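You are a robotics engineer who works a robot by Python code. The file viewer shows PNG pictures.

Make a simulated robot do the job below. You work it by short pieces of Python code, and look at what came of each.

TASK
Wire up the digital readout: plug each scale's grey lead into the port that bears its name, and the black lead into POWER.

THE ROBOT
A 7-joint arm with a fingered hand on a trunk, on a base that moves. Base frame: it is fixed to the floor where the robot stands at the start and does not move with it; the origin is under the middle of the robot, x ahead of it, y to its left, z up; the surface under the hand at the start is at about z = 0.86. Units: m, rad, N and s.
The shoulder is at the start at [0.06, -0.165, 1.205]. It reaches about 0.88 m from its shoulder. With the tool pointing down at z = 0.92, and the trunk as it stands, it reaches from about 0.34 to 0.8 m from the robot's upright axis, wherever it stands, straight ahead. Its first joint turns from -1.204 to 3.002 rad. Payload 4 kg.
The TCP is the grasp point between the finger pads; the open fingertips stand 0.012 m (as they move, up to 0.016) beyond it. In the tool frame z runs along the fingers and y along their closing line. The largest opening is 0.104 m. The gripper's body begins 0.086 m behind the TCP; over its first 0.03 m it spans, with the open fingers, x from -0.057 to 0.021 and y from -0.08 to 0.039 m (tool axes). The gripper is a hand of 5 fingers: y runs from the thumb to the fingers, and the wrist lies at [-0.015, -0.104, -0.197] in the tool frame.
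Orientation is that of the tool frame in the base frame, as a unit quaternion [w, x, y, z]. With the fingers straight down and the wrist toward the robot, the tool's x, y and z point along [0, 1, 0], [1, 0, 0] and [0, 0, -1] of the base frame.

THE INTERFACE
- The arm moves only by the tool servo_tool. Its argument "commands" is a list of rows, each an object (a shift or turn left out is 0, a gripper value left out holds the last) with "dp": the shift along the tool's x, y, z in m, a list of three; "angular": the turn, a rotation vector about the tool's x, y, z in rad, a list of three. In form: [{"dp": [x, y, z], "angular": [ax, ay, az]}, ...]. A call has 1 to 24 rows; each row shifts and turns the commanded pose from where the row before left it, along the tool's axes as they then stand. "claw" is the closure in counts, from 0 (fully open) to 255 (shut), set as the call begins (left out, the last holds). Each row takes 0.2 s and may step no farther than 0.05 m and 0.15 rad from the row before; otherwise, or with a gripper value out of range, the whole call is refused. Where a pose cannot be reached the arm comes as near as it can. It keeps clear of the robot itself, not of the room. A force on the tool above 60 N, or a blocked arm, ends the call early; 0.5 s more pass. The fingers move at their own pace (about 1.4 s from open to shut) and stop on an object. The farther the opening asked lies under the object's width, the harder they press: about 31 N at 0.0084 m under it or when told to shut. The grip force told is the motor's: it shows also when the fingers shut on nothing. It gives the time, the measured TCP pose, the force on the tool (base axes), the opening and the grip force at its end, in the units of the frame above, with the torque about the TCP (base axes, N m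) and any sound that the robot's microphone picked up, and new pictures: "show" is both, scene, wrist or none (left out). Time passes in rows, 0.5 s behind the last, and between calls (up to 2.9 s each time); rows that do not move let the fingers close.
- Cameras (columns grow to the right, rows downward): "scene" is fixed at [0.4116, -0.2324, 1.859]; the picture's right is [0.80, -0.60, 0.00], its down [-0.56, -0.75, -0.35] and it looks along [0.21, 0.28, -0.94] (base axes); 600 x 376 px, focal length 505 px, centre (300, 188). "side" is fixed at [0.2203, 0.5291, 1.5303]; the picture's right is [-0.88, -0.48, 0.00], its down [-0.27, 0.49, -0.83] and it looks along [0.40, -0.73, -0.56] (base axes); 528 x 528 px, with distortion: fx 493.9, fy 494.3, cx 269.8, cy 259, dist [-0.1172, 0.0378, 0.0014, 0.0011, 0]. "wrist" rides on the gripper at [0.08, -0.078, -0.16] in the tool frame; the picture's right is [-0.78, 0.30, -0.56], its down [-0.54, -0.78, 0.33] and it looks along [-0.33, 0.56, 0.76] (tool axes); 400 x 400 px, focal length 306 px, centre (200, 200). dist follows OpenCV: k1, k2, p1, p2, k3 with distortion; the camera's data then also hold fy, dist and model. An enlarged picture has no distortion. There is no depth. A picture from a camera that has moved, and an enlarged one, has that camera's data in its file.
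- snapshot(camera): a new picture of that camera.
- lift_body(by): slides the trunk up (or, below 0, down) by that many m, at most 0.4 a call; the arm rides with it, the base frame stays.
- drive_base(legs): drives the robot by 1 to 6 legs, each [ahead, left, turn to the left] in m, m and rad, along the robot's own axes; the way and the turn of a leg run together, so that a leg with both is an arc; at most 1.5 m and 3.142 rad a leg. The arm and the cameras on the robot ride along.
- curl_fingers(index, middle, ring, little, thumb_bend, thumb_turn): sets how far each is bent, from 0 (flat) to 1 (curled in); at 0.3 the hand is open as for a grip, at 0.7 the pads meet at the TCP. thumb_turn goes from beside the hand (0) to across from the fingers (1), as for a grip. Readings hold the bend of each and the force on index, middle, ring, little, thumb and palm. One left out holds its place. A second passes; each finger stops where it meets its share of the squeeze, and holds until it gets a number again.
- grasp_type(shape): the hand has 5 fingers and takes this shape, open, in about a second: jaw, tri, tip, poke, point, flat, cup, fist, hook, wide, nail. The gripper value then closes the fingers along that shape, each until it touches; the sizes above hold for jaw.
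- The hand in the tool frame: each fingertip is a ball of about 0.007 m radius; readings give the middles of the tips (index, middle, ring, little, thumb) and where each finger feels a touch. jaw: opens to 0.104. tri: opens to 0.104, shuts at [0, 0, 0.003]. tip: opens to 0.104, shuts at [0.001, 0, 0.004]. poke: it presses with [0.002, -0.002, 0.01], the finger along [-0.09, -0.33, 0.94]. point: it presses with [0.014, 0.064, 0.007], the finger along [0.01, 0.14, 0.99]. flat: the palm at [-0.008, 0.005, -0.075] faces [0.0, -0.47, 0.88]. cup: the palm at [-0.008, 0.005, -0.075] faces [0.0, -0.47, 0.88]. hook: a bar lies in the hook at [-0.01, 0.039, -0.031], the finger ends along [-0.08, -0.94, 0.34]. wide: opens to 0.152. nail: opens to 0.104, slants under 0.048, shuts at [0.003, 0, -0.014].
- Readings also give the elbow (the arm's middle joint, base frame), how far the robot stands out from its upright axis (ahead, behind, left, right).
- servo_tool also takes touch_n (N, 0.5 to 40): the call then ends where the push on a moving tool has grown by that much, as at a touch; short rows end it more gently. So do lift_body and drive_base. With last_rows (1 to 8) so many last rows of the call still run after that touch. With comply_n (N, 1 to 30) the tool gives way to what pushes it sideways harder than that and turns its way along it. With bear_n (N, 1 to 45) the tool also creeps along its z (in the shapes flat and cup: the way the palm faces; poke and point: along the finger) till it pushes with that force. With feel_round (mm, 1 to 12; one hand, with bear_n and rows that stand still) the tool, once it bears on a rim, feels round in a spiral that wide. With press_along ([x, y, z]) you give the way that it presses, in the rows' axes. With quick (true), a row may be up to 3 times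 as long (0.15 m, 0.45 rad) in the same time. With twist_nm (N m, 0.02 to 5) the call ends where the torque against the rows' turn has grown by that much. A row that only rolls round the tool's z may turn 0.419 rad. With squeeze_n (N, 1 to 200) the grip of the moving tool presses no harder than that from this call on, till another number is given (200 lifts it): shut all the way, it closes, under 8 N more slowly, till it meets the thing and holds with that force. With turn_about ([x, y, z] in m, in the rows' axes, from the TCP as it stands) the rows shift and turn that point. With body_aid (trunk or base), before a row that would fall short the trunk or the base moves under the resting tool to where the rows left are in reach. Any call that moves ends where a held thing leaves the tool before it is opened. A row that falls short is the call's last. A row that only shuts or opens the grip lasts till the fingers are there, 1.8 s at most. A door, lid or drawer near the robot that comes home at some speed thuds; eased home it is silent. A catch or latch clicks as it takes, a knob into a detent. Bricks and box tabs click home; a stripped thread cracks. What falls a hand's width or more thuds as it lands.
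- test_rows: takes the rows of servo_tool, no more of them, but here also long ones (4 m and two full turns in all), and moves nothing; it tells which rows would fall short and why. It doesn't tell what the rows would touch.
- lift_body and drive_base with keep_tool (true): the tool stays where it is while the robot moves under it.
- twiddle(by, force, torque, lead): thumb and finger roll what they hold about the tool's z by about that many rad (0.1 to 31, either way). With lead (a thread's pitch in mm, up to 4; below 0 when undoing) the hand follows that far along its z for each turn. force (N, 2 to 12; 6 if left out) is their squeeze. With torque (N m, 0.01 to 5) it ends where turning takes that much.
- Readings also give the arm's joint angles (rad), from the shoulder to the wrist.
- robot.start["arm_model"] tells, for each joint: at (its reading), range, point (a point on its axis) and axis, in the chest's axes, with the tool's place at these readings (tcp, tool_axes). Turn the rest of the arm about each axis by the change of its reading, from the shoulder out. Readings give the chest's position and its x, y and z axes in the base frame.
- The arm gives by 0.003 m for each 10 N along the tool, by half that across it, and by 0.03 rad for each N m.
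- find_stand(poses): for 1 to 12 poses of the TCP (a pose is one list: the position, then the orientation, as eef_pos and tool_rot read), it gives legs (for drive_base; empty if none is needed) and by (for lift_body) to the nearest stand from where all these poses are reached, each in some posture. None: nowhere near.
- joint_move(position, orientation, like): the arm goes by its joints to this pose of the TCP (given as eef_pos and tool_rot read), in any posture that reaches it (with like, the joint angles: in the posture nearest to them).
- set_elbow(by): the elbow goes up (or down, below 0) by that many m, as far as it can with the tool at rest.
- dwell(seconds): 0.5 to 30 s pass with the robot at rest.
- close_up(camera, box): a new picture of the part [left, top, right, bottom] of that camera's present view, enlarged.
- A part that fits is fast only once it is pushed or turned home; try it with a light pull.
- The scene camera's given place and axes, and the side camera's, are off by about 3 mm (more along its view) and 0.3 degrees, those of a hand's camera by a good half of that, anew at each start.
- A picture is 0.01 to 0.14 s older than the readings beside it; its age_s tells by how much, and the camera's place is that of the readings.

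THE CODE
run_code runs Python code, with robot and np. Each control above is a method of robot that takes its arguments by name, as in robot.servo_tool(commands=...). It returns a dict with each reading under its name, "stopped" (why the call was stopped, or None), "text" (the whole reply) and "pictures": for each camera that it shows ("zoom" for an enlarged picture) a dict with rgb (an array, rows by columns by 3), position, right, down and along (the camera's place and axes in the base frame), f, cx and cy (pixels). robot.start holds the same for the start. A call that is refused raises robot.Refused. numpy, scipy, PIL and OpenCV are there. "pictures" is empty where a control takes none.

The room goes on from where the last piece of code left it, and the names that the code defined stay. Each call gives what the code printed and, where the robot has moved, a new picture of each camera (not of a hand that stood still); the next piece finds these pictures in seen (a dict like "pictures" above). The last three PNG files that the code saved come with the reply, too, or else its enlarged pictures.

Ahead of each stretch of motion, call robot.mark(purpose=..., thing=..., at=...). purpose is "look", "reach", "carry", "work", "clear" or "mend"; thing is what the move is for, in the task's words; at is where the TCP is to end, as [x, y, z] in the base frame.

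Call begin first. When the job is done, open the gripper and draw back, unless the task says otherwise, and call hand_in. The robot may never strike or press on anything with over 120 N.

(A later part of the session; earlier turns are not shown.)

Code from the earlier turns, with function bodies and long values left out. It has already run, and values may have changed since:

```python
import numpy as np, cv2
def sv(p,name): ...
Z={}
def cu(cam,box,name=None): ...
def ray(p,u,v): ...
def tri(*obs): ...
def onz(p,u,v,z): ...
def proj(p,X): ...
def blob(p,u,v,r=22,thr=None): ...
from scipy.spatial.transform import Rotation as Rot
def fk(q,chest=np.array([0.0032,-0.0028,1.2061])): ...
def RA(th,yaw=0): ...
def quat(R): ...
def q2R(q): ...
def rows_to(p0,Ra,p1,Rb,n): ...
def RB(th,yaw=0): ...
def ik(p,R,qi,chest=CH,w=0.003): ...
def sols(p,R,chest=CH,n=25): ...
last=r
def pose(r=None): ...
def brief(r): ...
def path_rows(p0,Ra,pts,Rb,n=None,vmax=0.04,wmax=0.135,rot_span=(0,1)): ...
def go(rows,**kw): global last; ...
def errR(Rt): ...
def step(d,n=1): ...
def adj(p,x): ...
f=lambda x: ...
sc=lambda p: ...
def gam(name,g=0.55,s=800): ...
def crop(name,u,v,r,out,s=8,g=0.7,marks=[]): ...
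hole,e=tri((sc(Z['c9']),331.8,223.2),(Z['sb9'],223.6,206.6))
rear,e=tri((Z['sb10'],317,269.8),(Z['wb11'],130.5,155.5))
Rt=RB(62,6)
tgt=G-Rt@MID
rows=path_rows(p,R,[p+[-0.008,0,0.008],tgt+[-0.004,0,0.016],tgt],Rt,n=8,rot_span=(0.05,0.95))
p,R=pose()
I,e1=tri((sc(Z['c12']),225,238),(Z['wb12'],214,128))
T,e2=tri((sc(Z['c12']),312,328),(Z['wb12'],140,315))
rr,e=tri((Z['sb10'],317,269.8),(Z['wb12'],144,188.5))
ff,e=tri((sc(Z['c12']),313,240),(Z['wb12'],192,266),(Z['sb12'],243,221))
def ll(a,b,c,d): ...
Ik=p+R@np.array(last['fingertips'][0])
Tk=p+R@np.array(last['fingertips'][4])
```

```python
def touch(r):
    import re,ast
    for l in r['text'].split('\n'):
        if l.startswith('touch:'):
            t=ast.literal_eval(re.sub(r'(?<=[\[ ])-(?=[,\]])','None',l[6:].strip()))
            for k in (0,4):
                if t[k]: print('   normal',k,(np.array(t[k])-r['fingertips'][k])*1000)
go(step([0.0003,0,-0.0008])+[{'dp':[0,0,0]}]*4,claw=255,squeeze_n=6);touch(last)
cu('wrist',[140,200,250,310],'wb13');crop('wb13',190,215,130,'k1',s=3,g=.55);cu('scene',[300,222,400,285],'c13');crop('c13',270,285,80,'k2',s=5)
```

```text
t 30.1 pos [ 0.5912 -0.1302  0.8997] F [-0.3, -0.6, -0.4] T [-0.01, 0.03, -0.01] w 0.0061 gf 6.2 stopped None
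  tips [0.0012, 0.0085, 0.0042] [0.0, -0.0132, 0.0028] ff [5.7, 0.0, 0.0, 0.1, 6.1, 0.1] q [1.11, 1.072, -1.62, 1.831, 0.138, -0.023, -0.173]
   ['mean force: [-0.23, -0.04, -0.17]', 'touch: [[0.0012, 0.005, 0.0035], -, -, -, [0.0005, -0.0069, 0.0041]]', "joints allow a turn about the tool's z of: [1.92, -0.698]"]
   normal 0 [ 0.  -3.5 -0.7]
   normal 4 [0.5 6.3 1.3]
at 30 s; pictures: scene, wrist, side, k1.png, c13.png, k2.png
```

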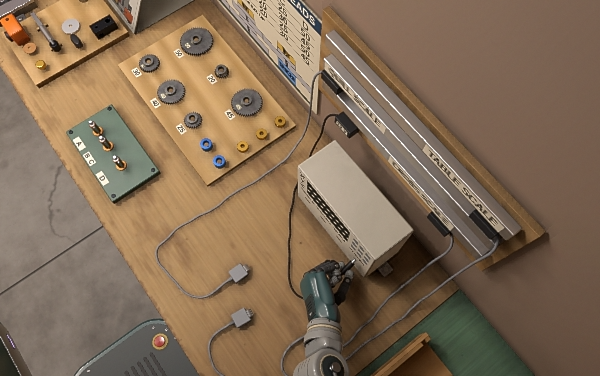

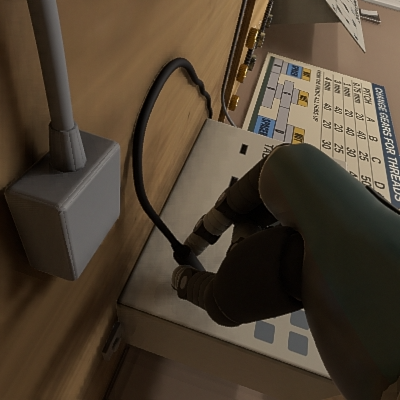

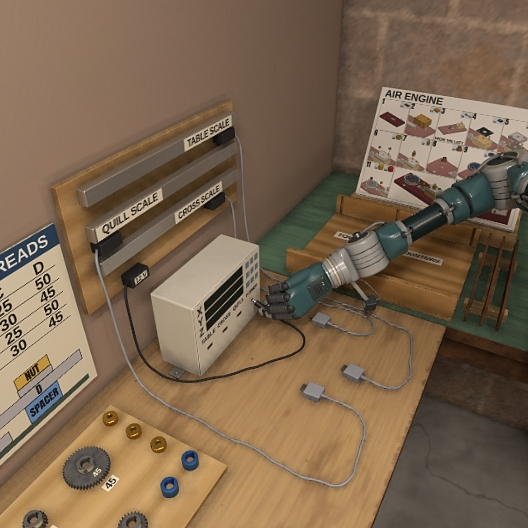

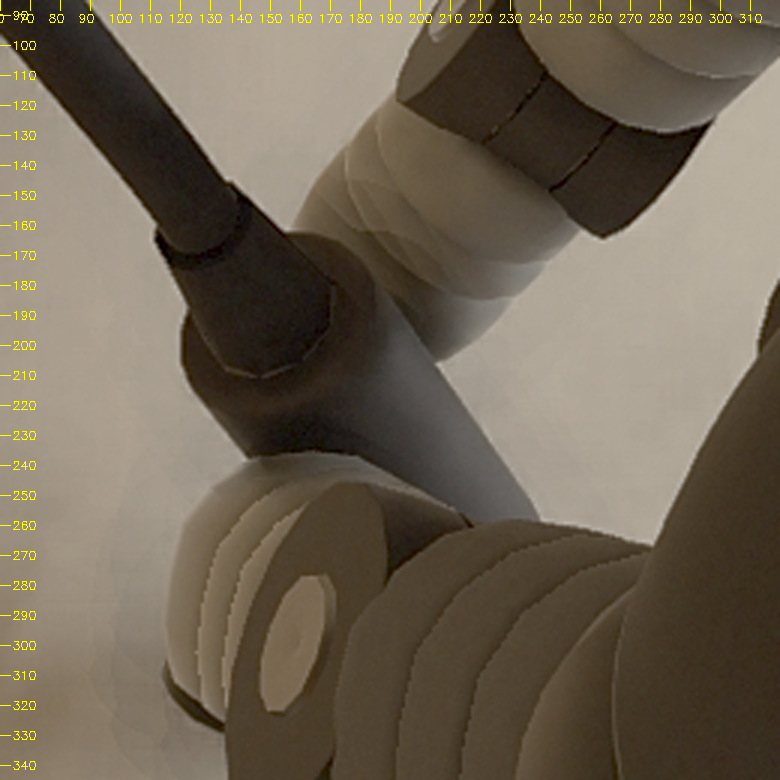

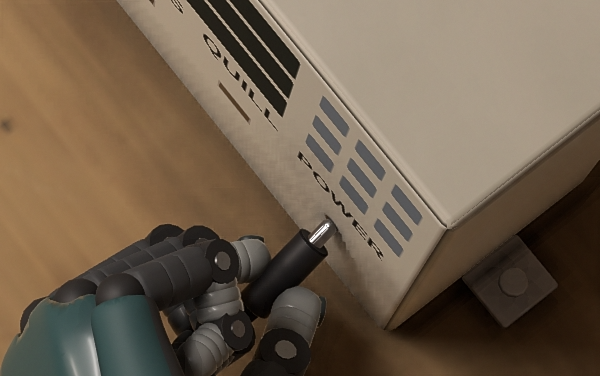

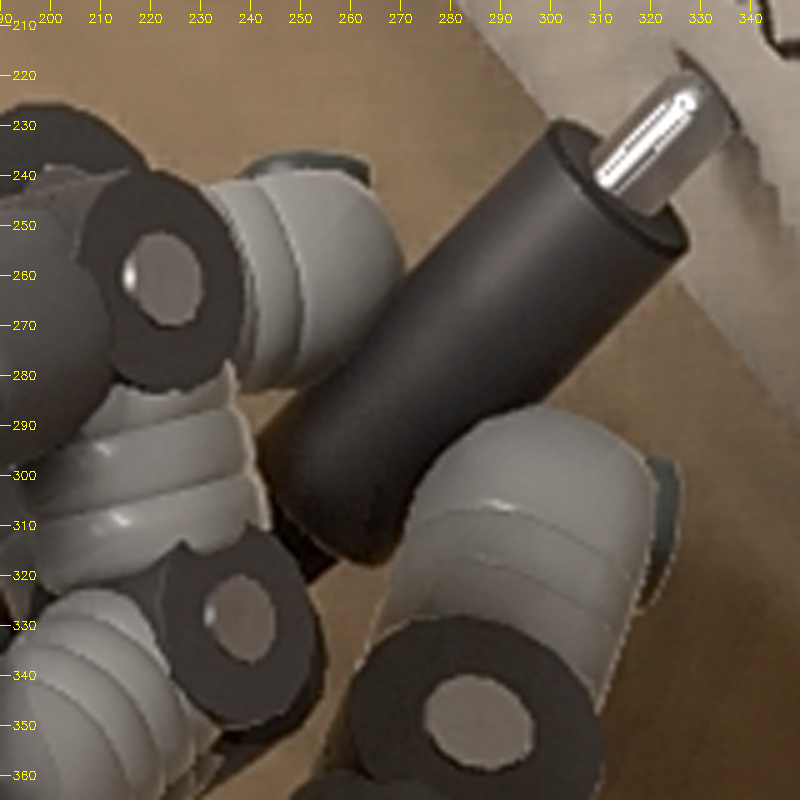

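```python
p,R=pose()
cu('side',[215,265,303,353],'sb13');crop('sb13',250,230,50,'k3')
rr,e=tri((sc(Z['c13']),253.5,306),(Z['wb13'],153,194));print(rr,e,R.T@(rr-p))
d=hole-rr;print(np.linalg.norm(d),np.degrees(np.arctan2(d[1],d[0])),np.degrees(np.arcsin(d[2]/np.linalg.norm(d))))
print('hole in tool',R.T@(hole-p))
```

```text
[ 0.5856 -0.1335  0.8909] [1.2, 1.2] [ 0.0106 -0.0026 -0.0011]
0.03921747241100579 7.569677781193226 35.030106883748125
hole in tool [-0.0244 -0.0018  0.0167]
at 30 s; pictures: sb13.png, k3.png
```

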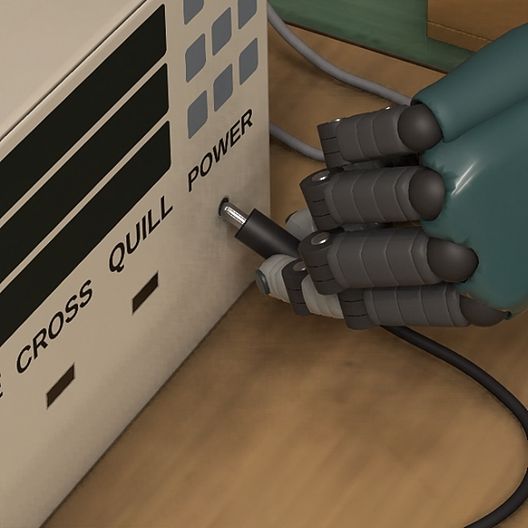

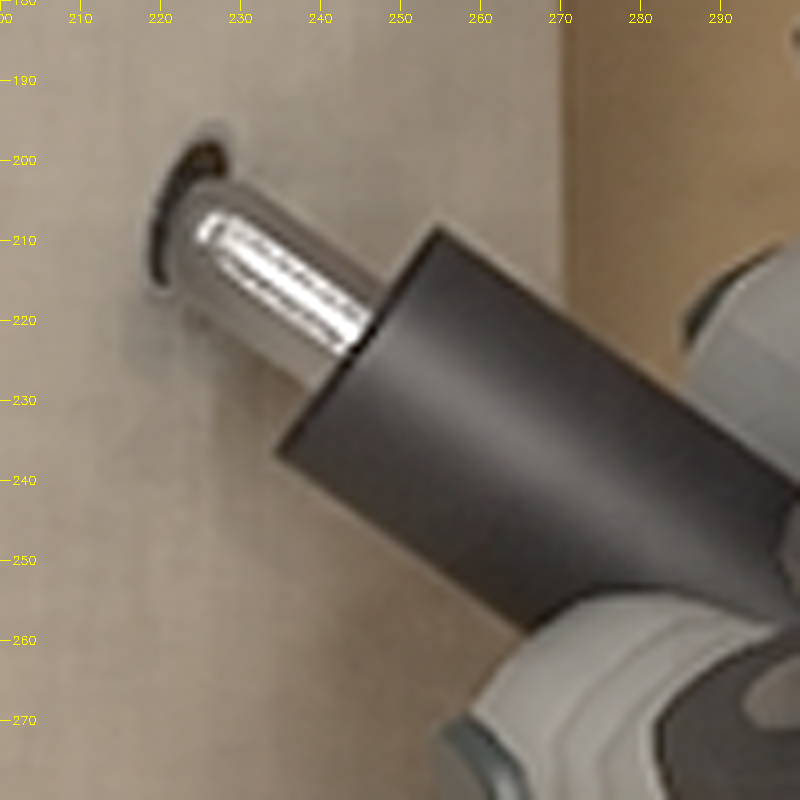

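```python
def plane(pic,a,b):
    n=np.cross(ray(pic,*a)[1],ray(pic,*b)[1]);return n/np.linalg.norm(n)
def axis_from(*views):
    N=[]
    for pic,l1,l2 in views:
        n1=plane(pic,*l1);n2=plane(pic,*l2);n2*=np.sign(n1@n2);N.append((n1+n2)/2)
    d=np.linalg.svd(np.array(N))[2][-1];d*=np.sign(d[0]);return d
def yp(d): return np.degrees(np.arctan2(d[1],d[0])).round(1),np.degrees(np.arcsin(d[2]/np.linalg.norm(d))).round(1)
d=axis_from((Z['sb13'],((254.8,208.3),(300,239.5)),((234.6,236.7),(266,259))),(sc(Z['c13']),((301,229.5),(243,292)),((327.5,254.5),(299,286.5))));print(d,yp(d))
ball,e=tri((Z['sb13'],228.5,211),(sc(Z['c13']),326.5,227));print(ball,e,ball-hole)
GT=np.array([0.0009,-0.001,0.0038]);G=p+R@GT;print('G',G,'vision G',ball-0.0275*d)
hole_arm=G+0.0275*d+(hole-ball);print(hole_arm)
```

```text
[0.8698 0.1137 0.4801] (np.float64(7.4), np.float64(28.7))
[ 0.6155 -0.1291  0.9124] [0.0, 0.0] [-0.0019  0.0002 -0.001 ]
G [ 0.5942 -0.1309  0.8971] vision G [ 0.5916 -0.1322  0.8992]
[ 0.6201 -0.1279  0.9113]
at 30 s; pictures: none, as the robot has not moved
```

```python
Rt=RB(38,-1.0)
rv=Rot.from_matrix(R.T@Rt).as_rotvec()
n=7;ss=[0]+list(np.cumsum([.5,1,1.3,1.3,1.3,1,.6])/7.0)
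Ps=[];Rs_=[]
ball_arm=G+0.0275*d
for s in ss:
    Rc=R@Rot.from_rotvec(rv*s).as_matrix()
    dd=(1-s)*d+s*np.array([1,0,0.]);dd/=np.linalg.norm(dd)
    b=ball_arm+(hole_arm+[-0.0003,0,0]-ball_arm)*min(1,s*3)
    Ps.append(b-0.0275*dd-Rc@GT);Rs_.append(Rc)
rows=[{'dp':(Rs_[i].T@(Ps[i+1]-Ps[i])).tolist(),'angular':(rv*(ss[i+1]-ss[i])).tolist()} for i in range(n)]
print(Ps[-1],robot.test_rows(commands=rows)['text'])
robot.mark(purpose='mend',thing='black lead into POWER',at=Ps[-1].tolist())
go(rows);touch(last);print(errR(Rt))
cu('scene',[300,222,400,285],'c14');cu('side',[215,265,303,353],'sb14');
crop('c14',310,245,50,'k1');crop('sb14',250,220,50,'k2');cu('wrist',[140,200,250,310],'wb14');crop('wb14',190,215,130,'k3',s=3,g=.55)
```

```text
[ 0.5907 -0.1269  0.9149] every row is in reach
fingertips at the last pose, as now bent (base frame): [[0.592, -0.118, 0.912], [0.562, -0.13, 0.964], [0.571, -0.134, 0.98], [0.576, -0.134, 0.992], [0.592, -0.14, 0.913]]
t 31.9 pos [ 0.5912 -0.127   0.914 ] F [-0.3, 1.2, -0.1] T [-0.03, 0.0, 0.02] w 0.0057 gf 6.2 stopped None
  tips [0.0012, 0.0085, 0.0042] [0.0, -0.0132, 0.0028] ff [5.9, 0.0, 0.1, 0.0, 5.6, 0.0] q [1.927, 0.801, -2.489, 1.808, 0.6, 0.017, 0.164]
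   ['touch: [[0.0012, 0.0052, 0.0049], -, -, -, [0.0009, -0.0068, 0.0038]]', "joints allow a turn about the tool's z of: [3.84, 0.0]"]
   normal 0 [ 0.  -3.3  0.7]
   normal 4 [0.9 6.4 1. ]
[ 0.0812 -0.0669  0.0583]
at 32 s; pictures: scene, wrist, side, k2.png, wb14.png, k3.png
```

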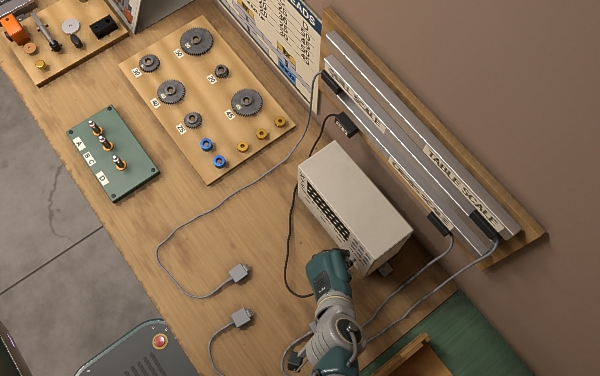

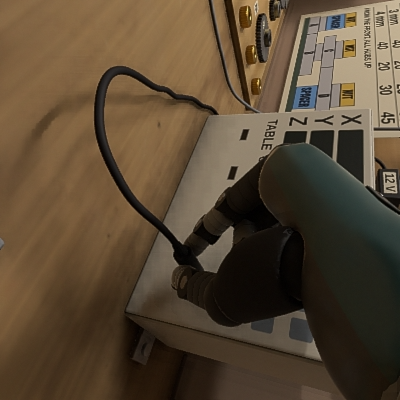

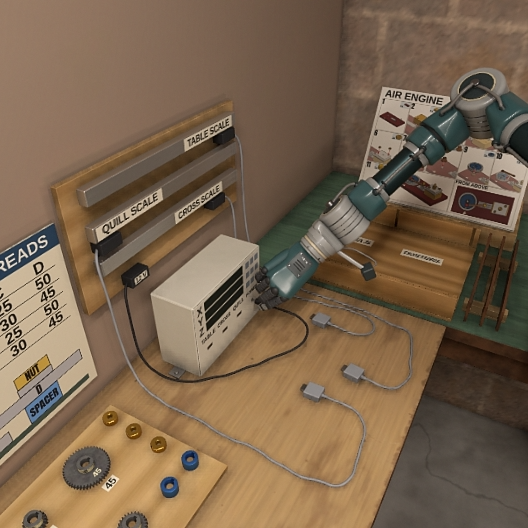

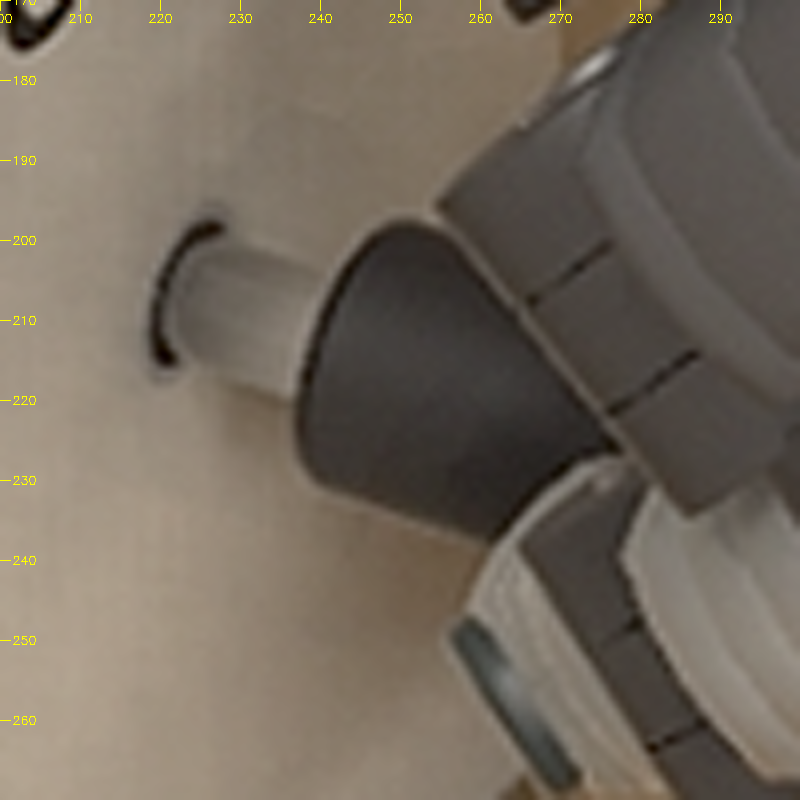

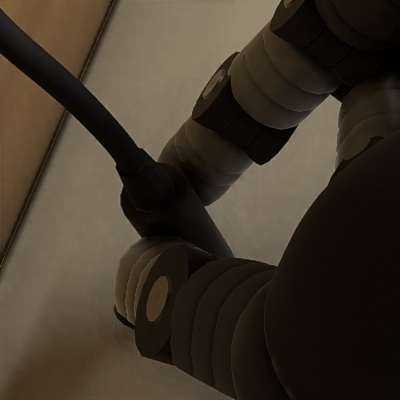

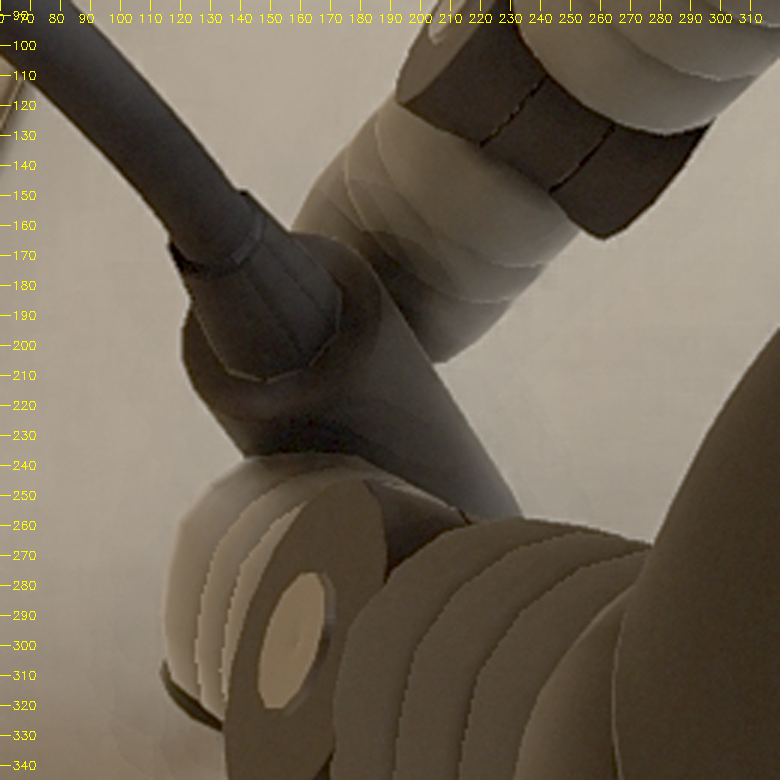

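```python
go([{'dp':[0,0,0]}]*2,claw=255,squeeze_n=15);touch(last)
cu('scene',[300,222,400,285],'c14');cu('side',[215,265,303,353],'sb14');cu('wrist',[140,200,250,310],'wb14');
def axmarks(pic,X,n=6): return [proj(pic,X+[-0.004*i,0,0]) for i in range(n)]
crop('c14',310,245,50,'k1',marks=axmarks(sc(Z['c14']),hole));crop('sb14',250,220,50,'k2',marks=axmarks(Z['sb14'],hole));crop('wb14',190,215,130,'k3',s=3,g=.55)
```

```text
t 32.8 pos [ 0.5911 -0.1273  0.9139] F [-1.0, 0.1, -0.2] T [0.0, 0.0, 0.03] w 0.0044 gf 6.9 stopped None
  tips [0.0009, 0.0101, 0.0055] [-0.0006, -0.0114, 0.0024] ff [8.4, 0.0, 0.1, 0.0, 8.5, 0.0] q [1.927, 0.801, -2.489, 1.808, 0.6, 0.016, 0.162]
   ['mean force: [-0.77, 0.44, -0.78]', 'touch: [[0.0015, 0.0048, 0.0046], -, -, -, [0.0006, -0.0061, 0.0043]]', "joints allow a turn about the tool's z of: [3.84, 0.0]"]
   normal 0 [ 0.6 -5.3 -0.9]
   normal 4 [1.2 5.3 1.9]
at 33 s; pictures: scene, wrist, side, k1.png, k2.png, k3.png
```

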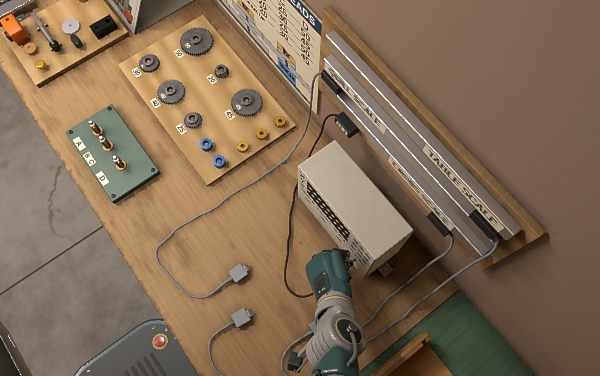

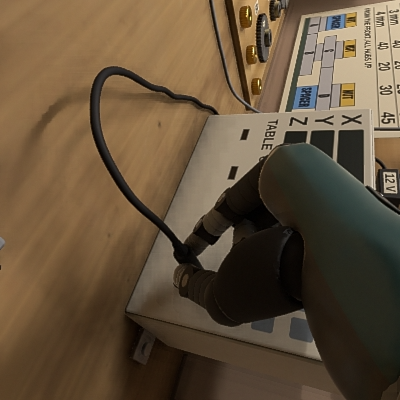

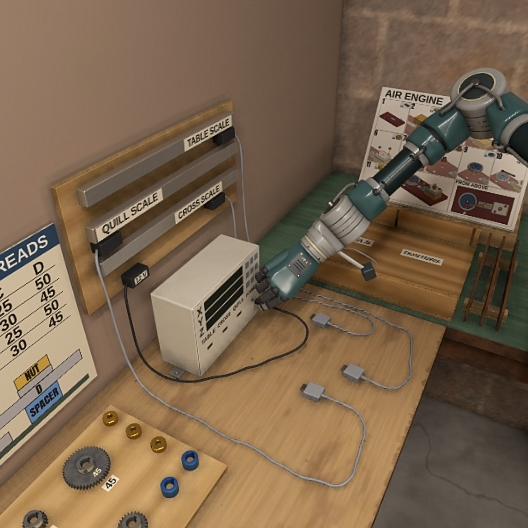

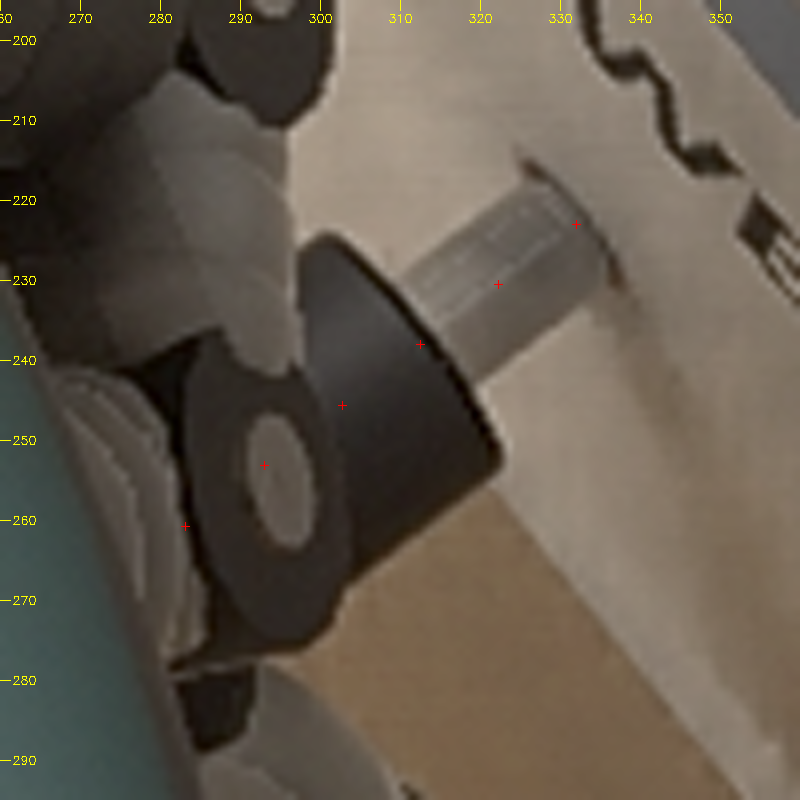

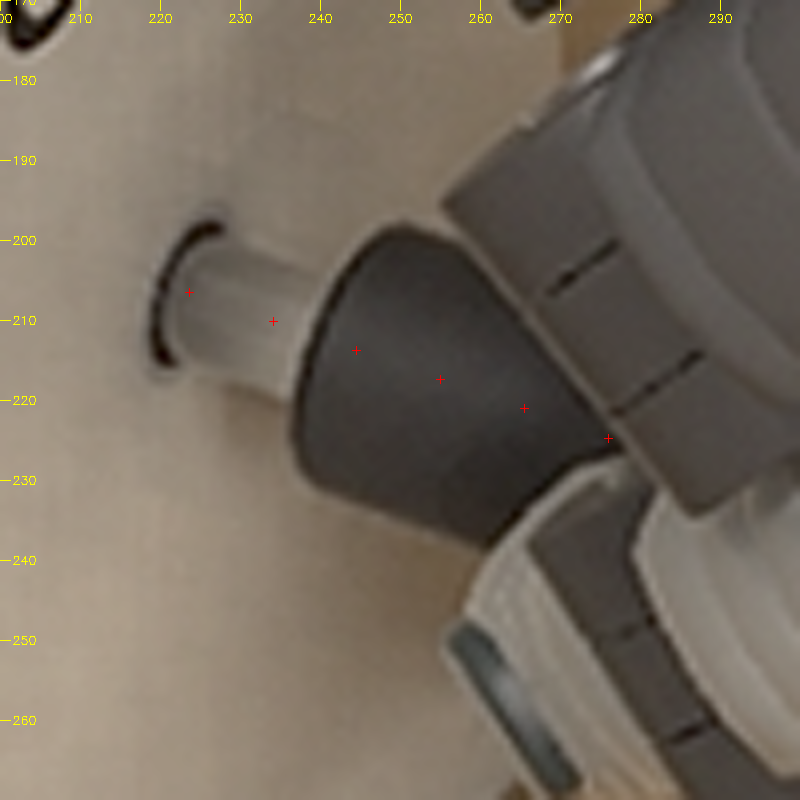

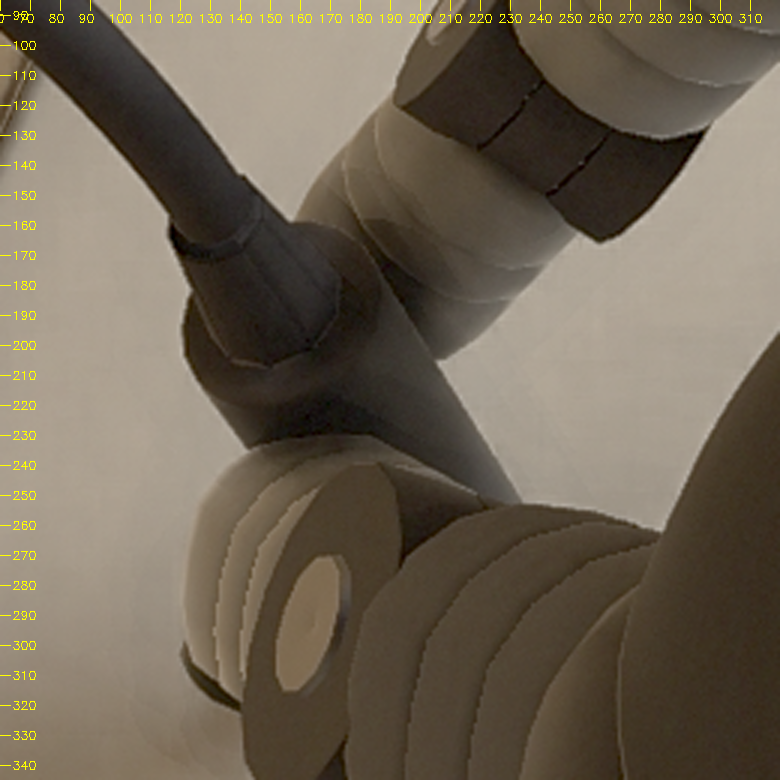

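```python
p,R=pose()
robot.mark(purpose='work',thing='black lead into POWER',at=(p+[0.009,0,0]).tolist())
go(step([0.0095,0,0],10),touch_n=7);touch(last)
def look_black():
    cu('scene',[300,222,400,285],'c15');cu('side',[215,265,303,353],'sb15');cu('wrist',[140,200,250,310],'wb15')
    crop('c15',310,245,50,'k1',marks=axmarks(sc(Z['c15']),hole));crop('sb15',250,220,50,'k2',marks=axmarks(Z['sb15'],hole));crop('wb15',190,215,130,'k3',s=3,g=.55)
look_black()
```

```text
t 35.4 pos [ 0.5941 -0.1271  0.9136] F [-3.6, -0.3, -0.7] T [-0.03, 0.04, 0.03] w 0.0044 gf 14.7 stopped stopped in row 10: the force on the tool changed by as much as was asked; the commanded pose now lies on the row's line, as far along as the tool got
  tips [0.0011, 0.009, 0.004] [0.0014, -0.0112, 0.0035] ff [14.4, 0.0, 0.0, 0.0, 15.0, 0.0] q [1.929, 0.782, -2.498, 1.787, 0.607, 0.031, 0.173]
   ['touch: [[0.0009, 0.0052, 0.0047], -, -, -, [0.002, -0.0062, 0.0041]]', "joints allow a turn about the tool's z of: [4.014, 0.0]", "stopped in row 10: the force on the tool changed by as much as was asked; the commanded pose now lies on the row's line, as far along as the tool got"]
   normal 0 [-0.2 -3.8  0.7]
   normal 4 [0.6 5.  0.6]
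at 35 s; pictures: scene, wrist, side, k1.png, k2.png, k3.png
```

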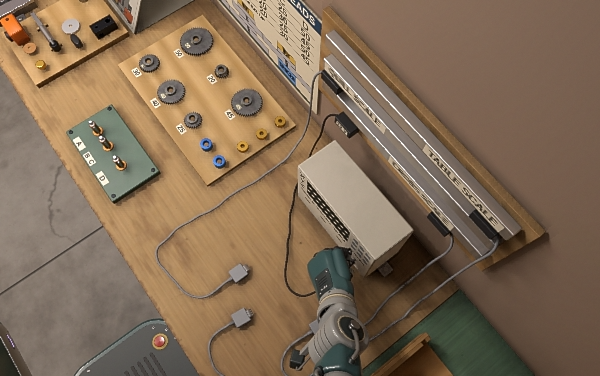

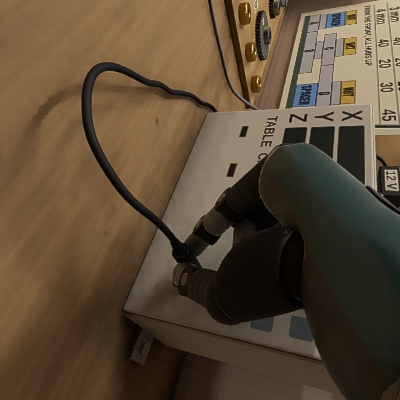

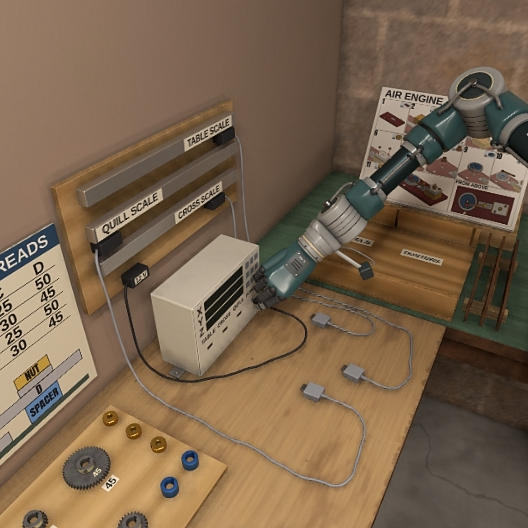

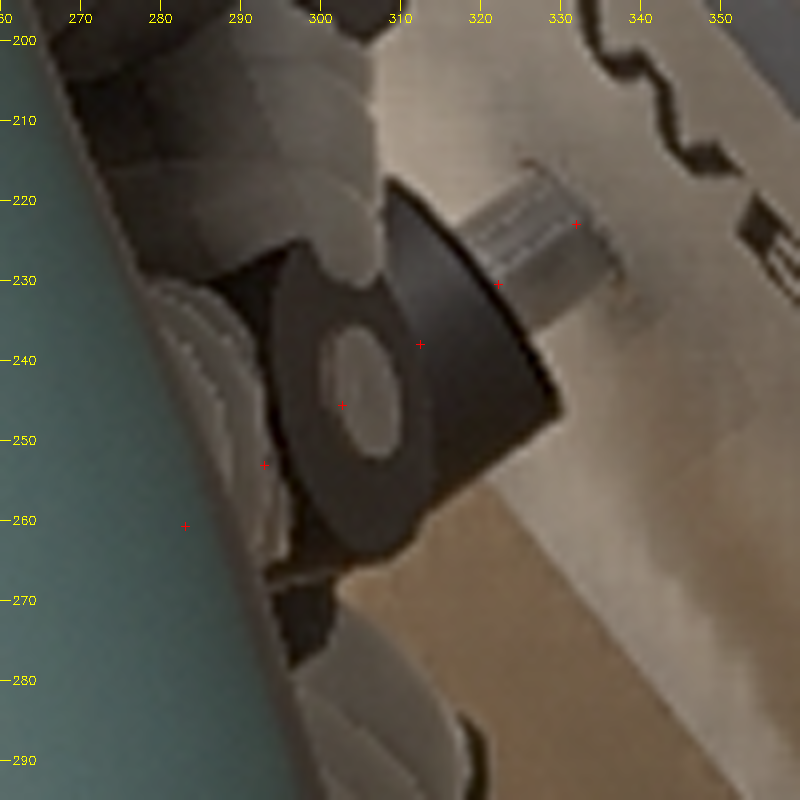

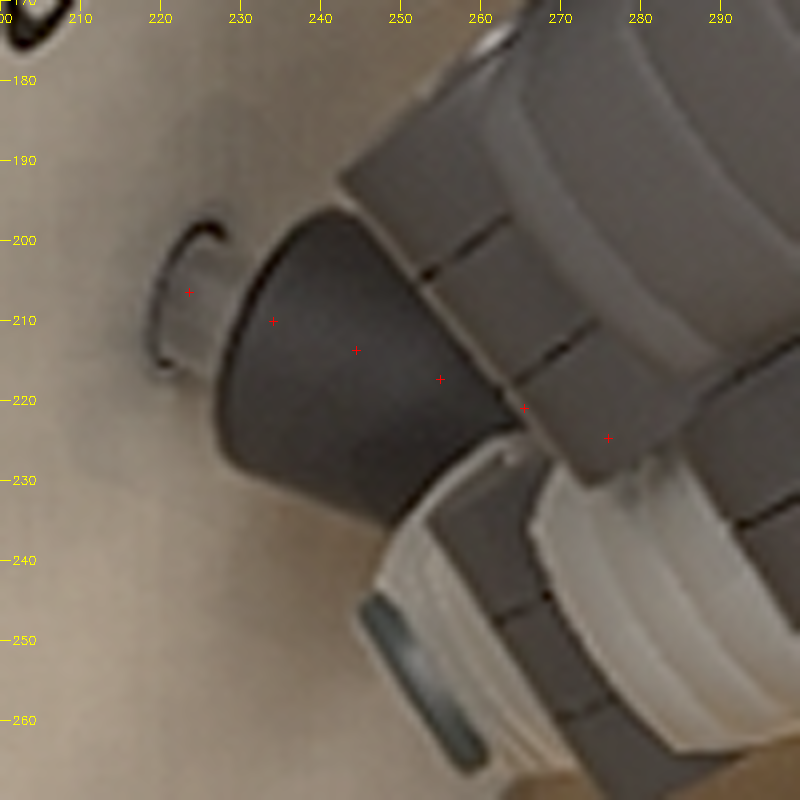

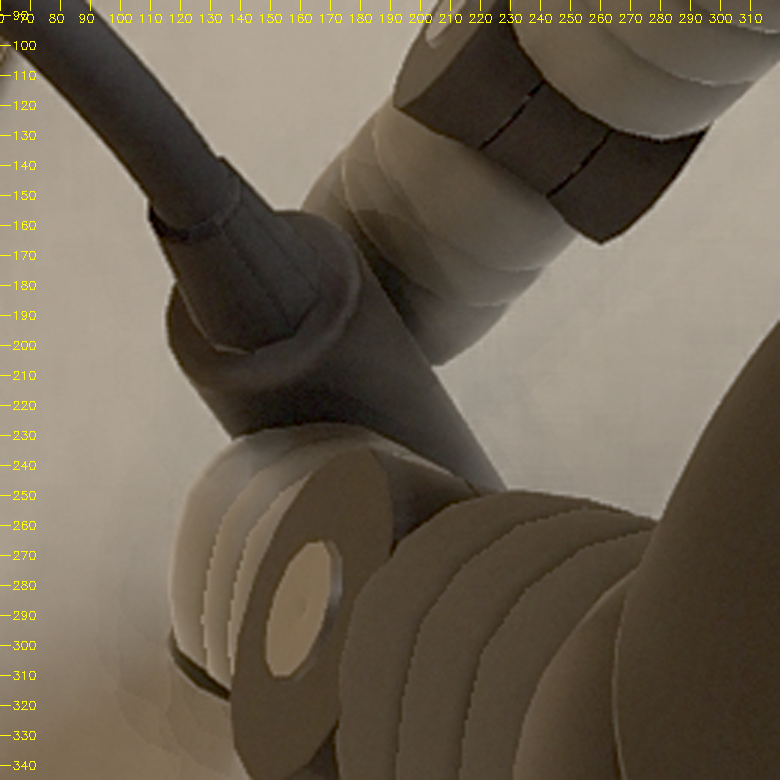

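```python
go(step([0.011,0,0.001],8),touch_n=12);touch(last)
look_black()
```

```text
t 37.5 pos [ 0.5985 -0.1255  0.9154] F [-15.6, 0.4, 1.1] T [0.0, 0.06, 0.01] w 0.0043 gf 15.1 stopped None
  tips [0.0011, 0.009, 0.004] [0.0028, -0.0106, 0.0031] ff [14.9, 0.0, 0.1, 0.0, 16.9, 0.0] q [1.936, 0.754, -2.517, 1.758, 0.618, 0.061, 0.19]
   ['touch: [[0.0021, 0.0051, 0.0054], -, -, -, [0.003, -0.0061, 0.0038]]', "joints allow a turn about the tool's z of: [4.014, 0.0]"]
   normal 0 [ 1.  -3.9  1.4]
   normal 4 [0.2 4.5 0.7]
at 38 s; pictures: scene, wrist, side, k1.png, k2.png, k3.png
```

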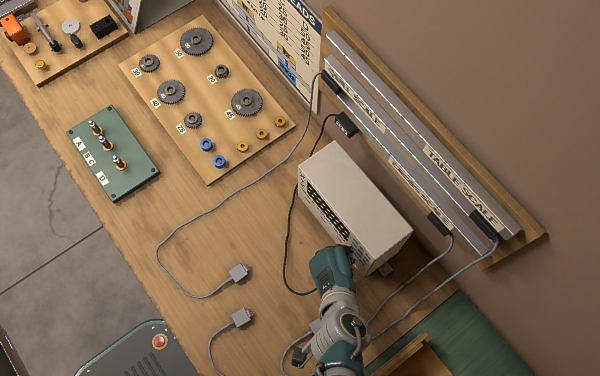

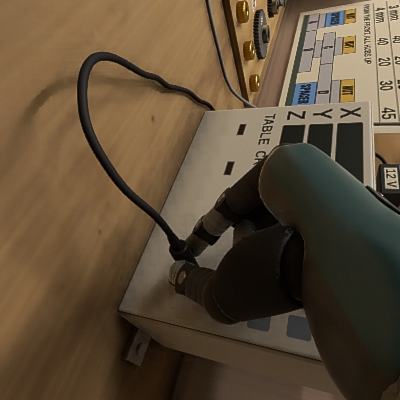

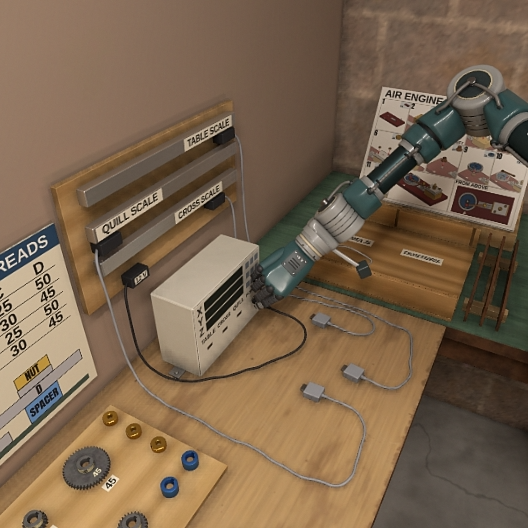

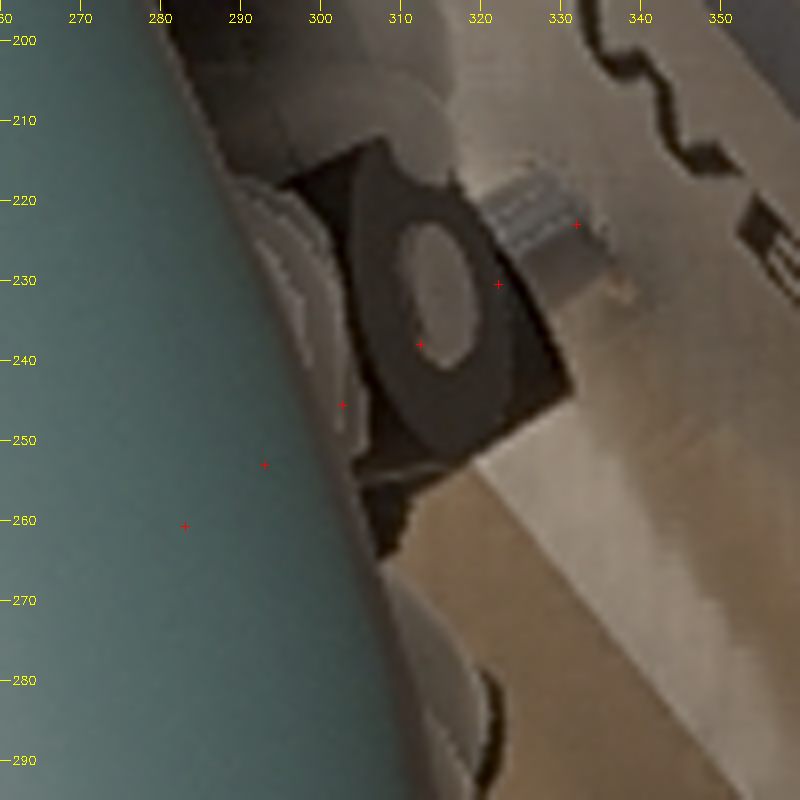

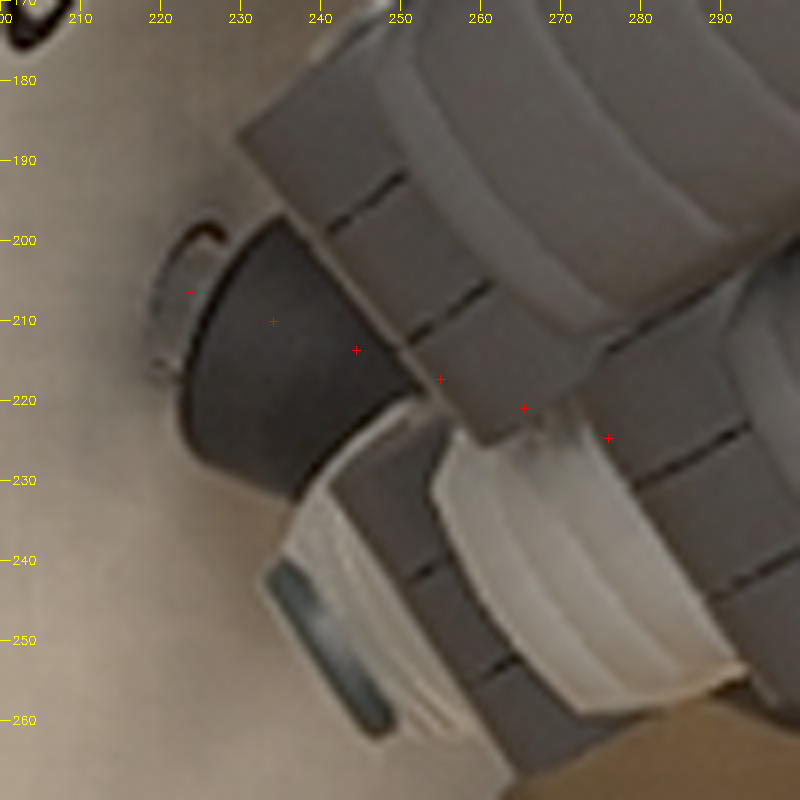

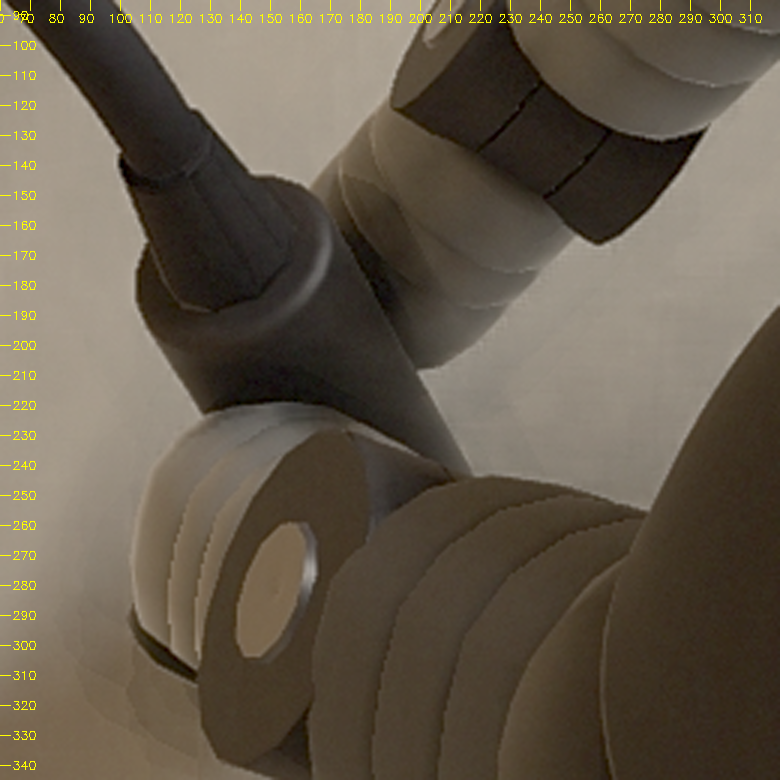

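```python
p,R=pose()
d=axis_from((Z['sb15'],((226,228),(237,232.5)),((226,228),(237,232.5))),(sc(Z['c15']),((331.5,244),(307,258.5)),((331.5,244),(307,258.5))));print(yp(d))
rows=step([0.0,-0.0028,0.0012],3)
for r_ in rows: r_['angular']=(R.T@np.array([0,0,np.radians(3)/3])).tolist()
go(rows+[{'dp':[0,0,0]}]*2);touch(last)
look_black()
```

```text
(np.float64(-6.6), np.float64(-2.7))
t 38.6 pos [ 0.6017 -0.1286  0.9161] F [-7.7, 2.3, 0.1] T [0.05, 0.03, -0.05] w 0.0043 gf 15.4 stopped None
  tips [0.0027, 0.0091, 0.0046] [0.0017, -0.0094, 0.0021] ff [16.8, 0.0, 0.1, 0.0, 14.1, 0.1] q [1.969, 0.723, -2.576, 1.721, 0.6, 0.157, 0.199]
   ['mean force: [-9.92, 1.05, 1.37]', 'touch: [[0.0039, 0.0049, 0.0053], -, -, -, [0.0029, -0.0057, 0.0042]]', "joints allow a turn about the tool's z of: [4.014, 0.0]", 'heard: snap']
   normal 0 [ 1.2 -4.2  0.7]
   normal 4 [1.2 3.7 2.1]
at 39 s; pictures: scene, wrist, side, k1.png, k2.png, k3.png
```

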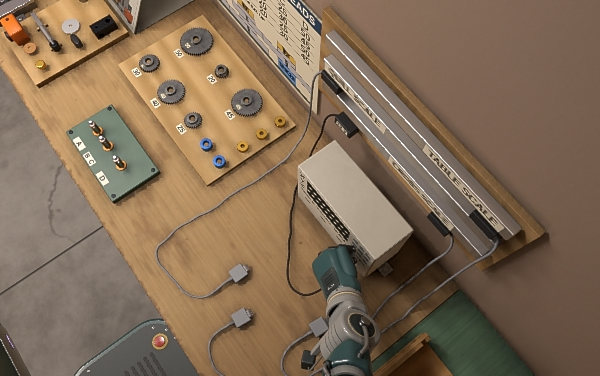

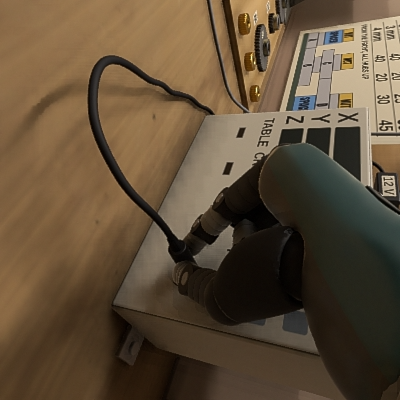

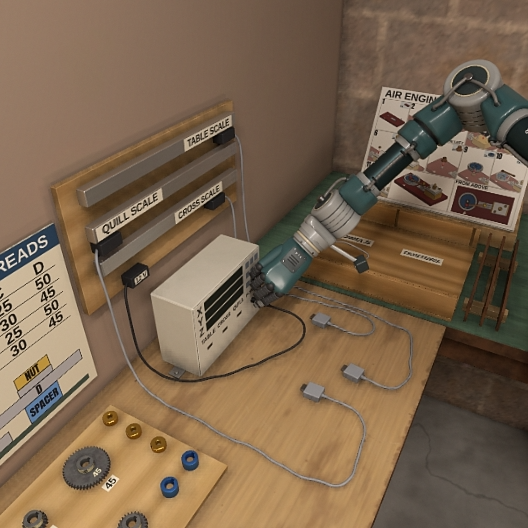

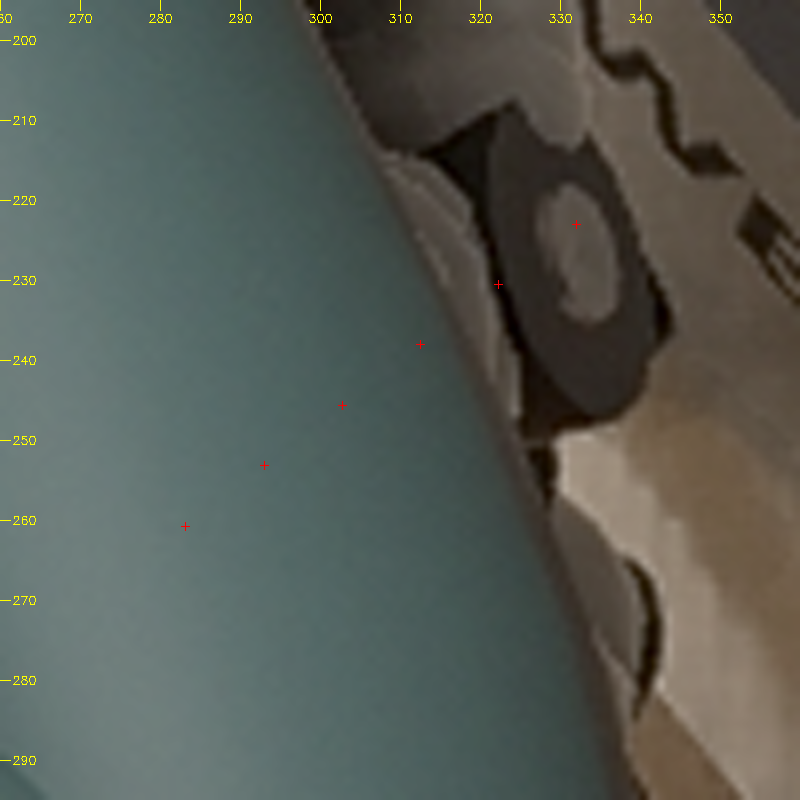

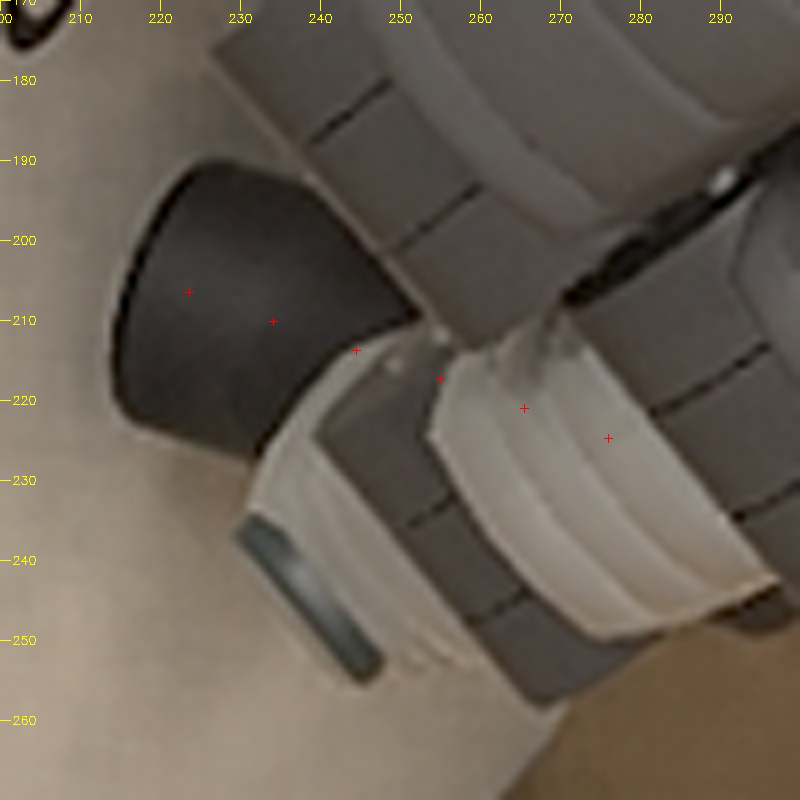

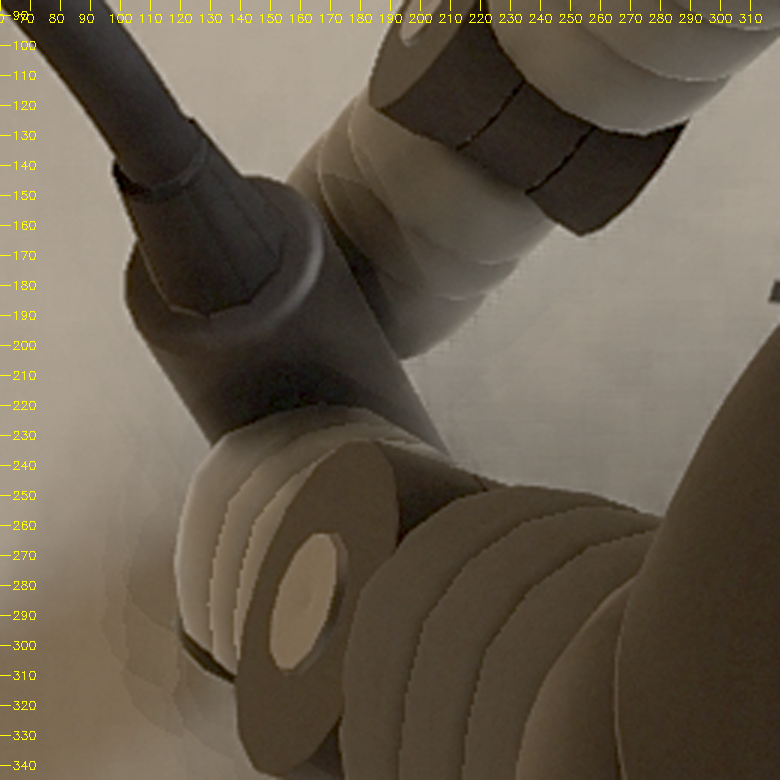

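```python
go(step([-0.007,0.0003,-0.0003],4)+[{'dp':[0,0,0]}]*2);touch(last)
look_black()
```

```text
t 40.3 pos [ 0.6012 -0.1291  0.9201] F [0.1, 0.5, 3.2] T [0.0, -0.03, -0.02] w 0.0 gf 5.0 stopped None
  tips [0.0011, 0.0044, 0.0038] [-0.0023, -0.0065, 0.0024] ff [4.5, 0.0, 0.0, 0.0, 3.6, 0.0] q [1.974, 0.738, -2.567, 1.742, 0.595, 0.136, 0.188]
   ['mean force: [1.37, 1.78, 3.58]', 'touch: [[0.0022, 0.001, 0.0062], -, -, -, [0.0007, -0.003, 0.0059]]', "joints allow a turn about the tool's z of: [4.014, 0.0]"]
   normal 0 [ 1.1 -3.4  2.4]
   normal 4 [3.  3.5 3.5]
at 40 s; pictures: scene, wrist, side, k1.png, k2.png, k3.png
```

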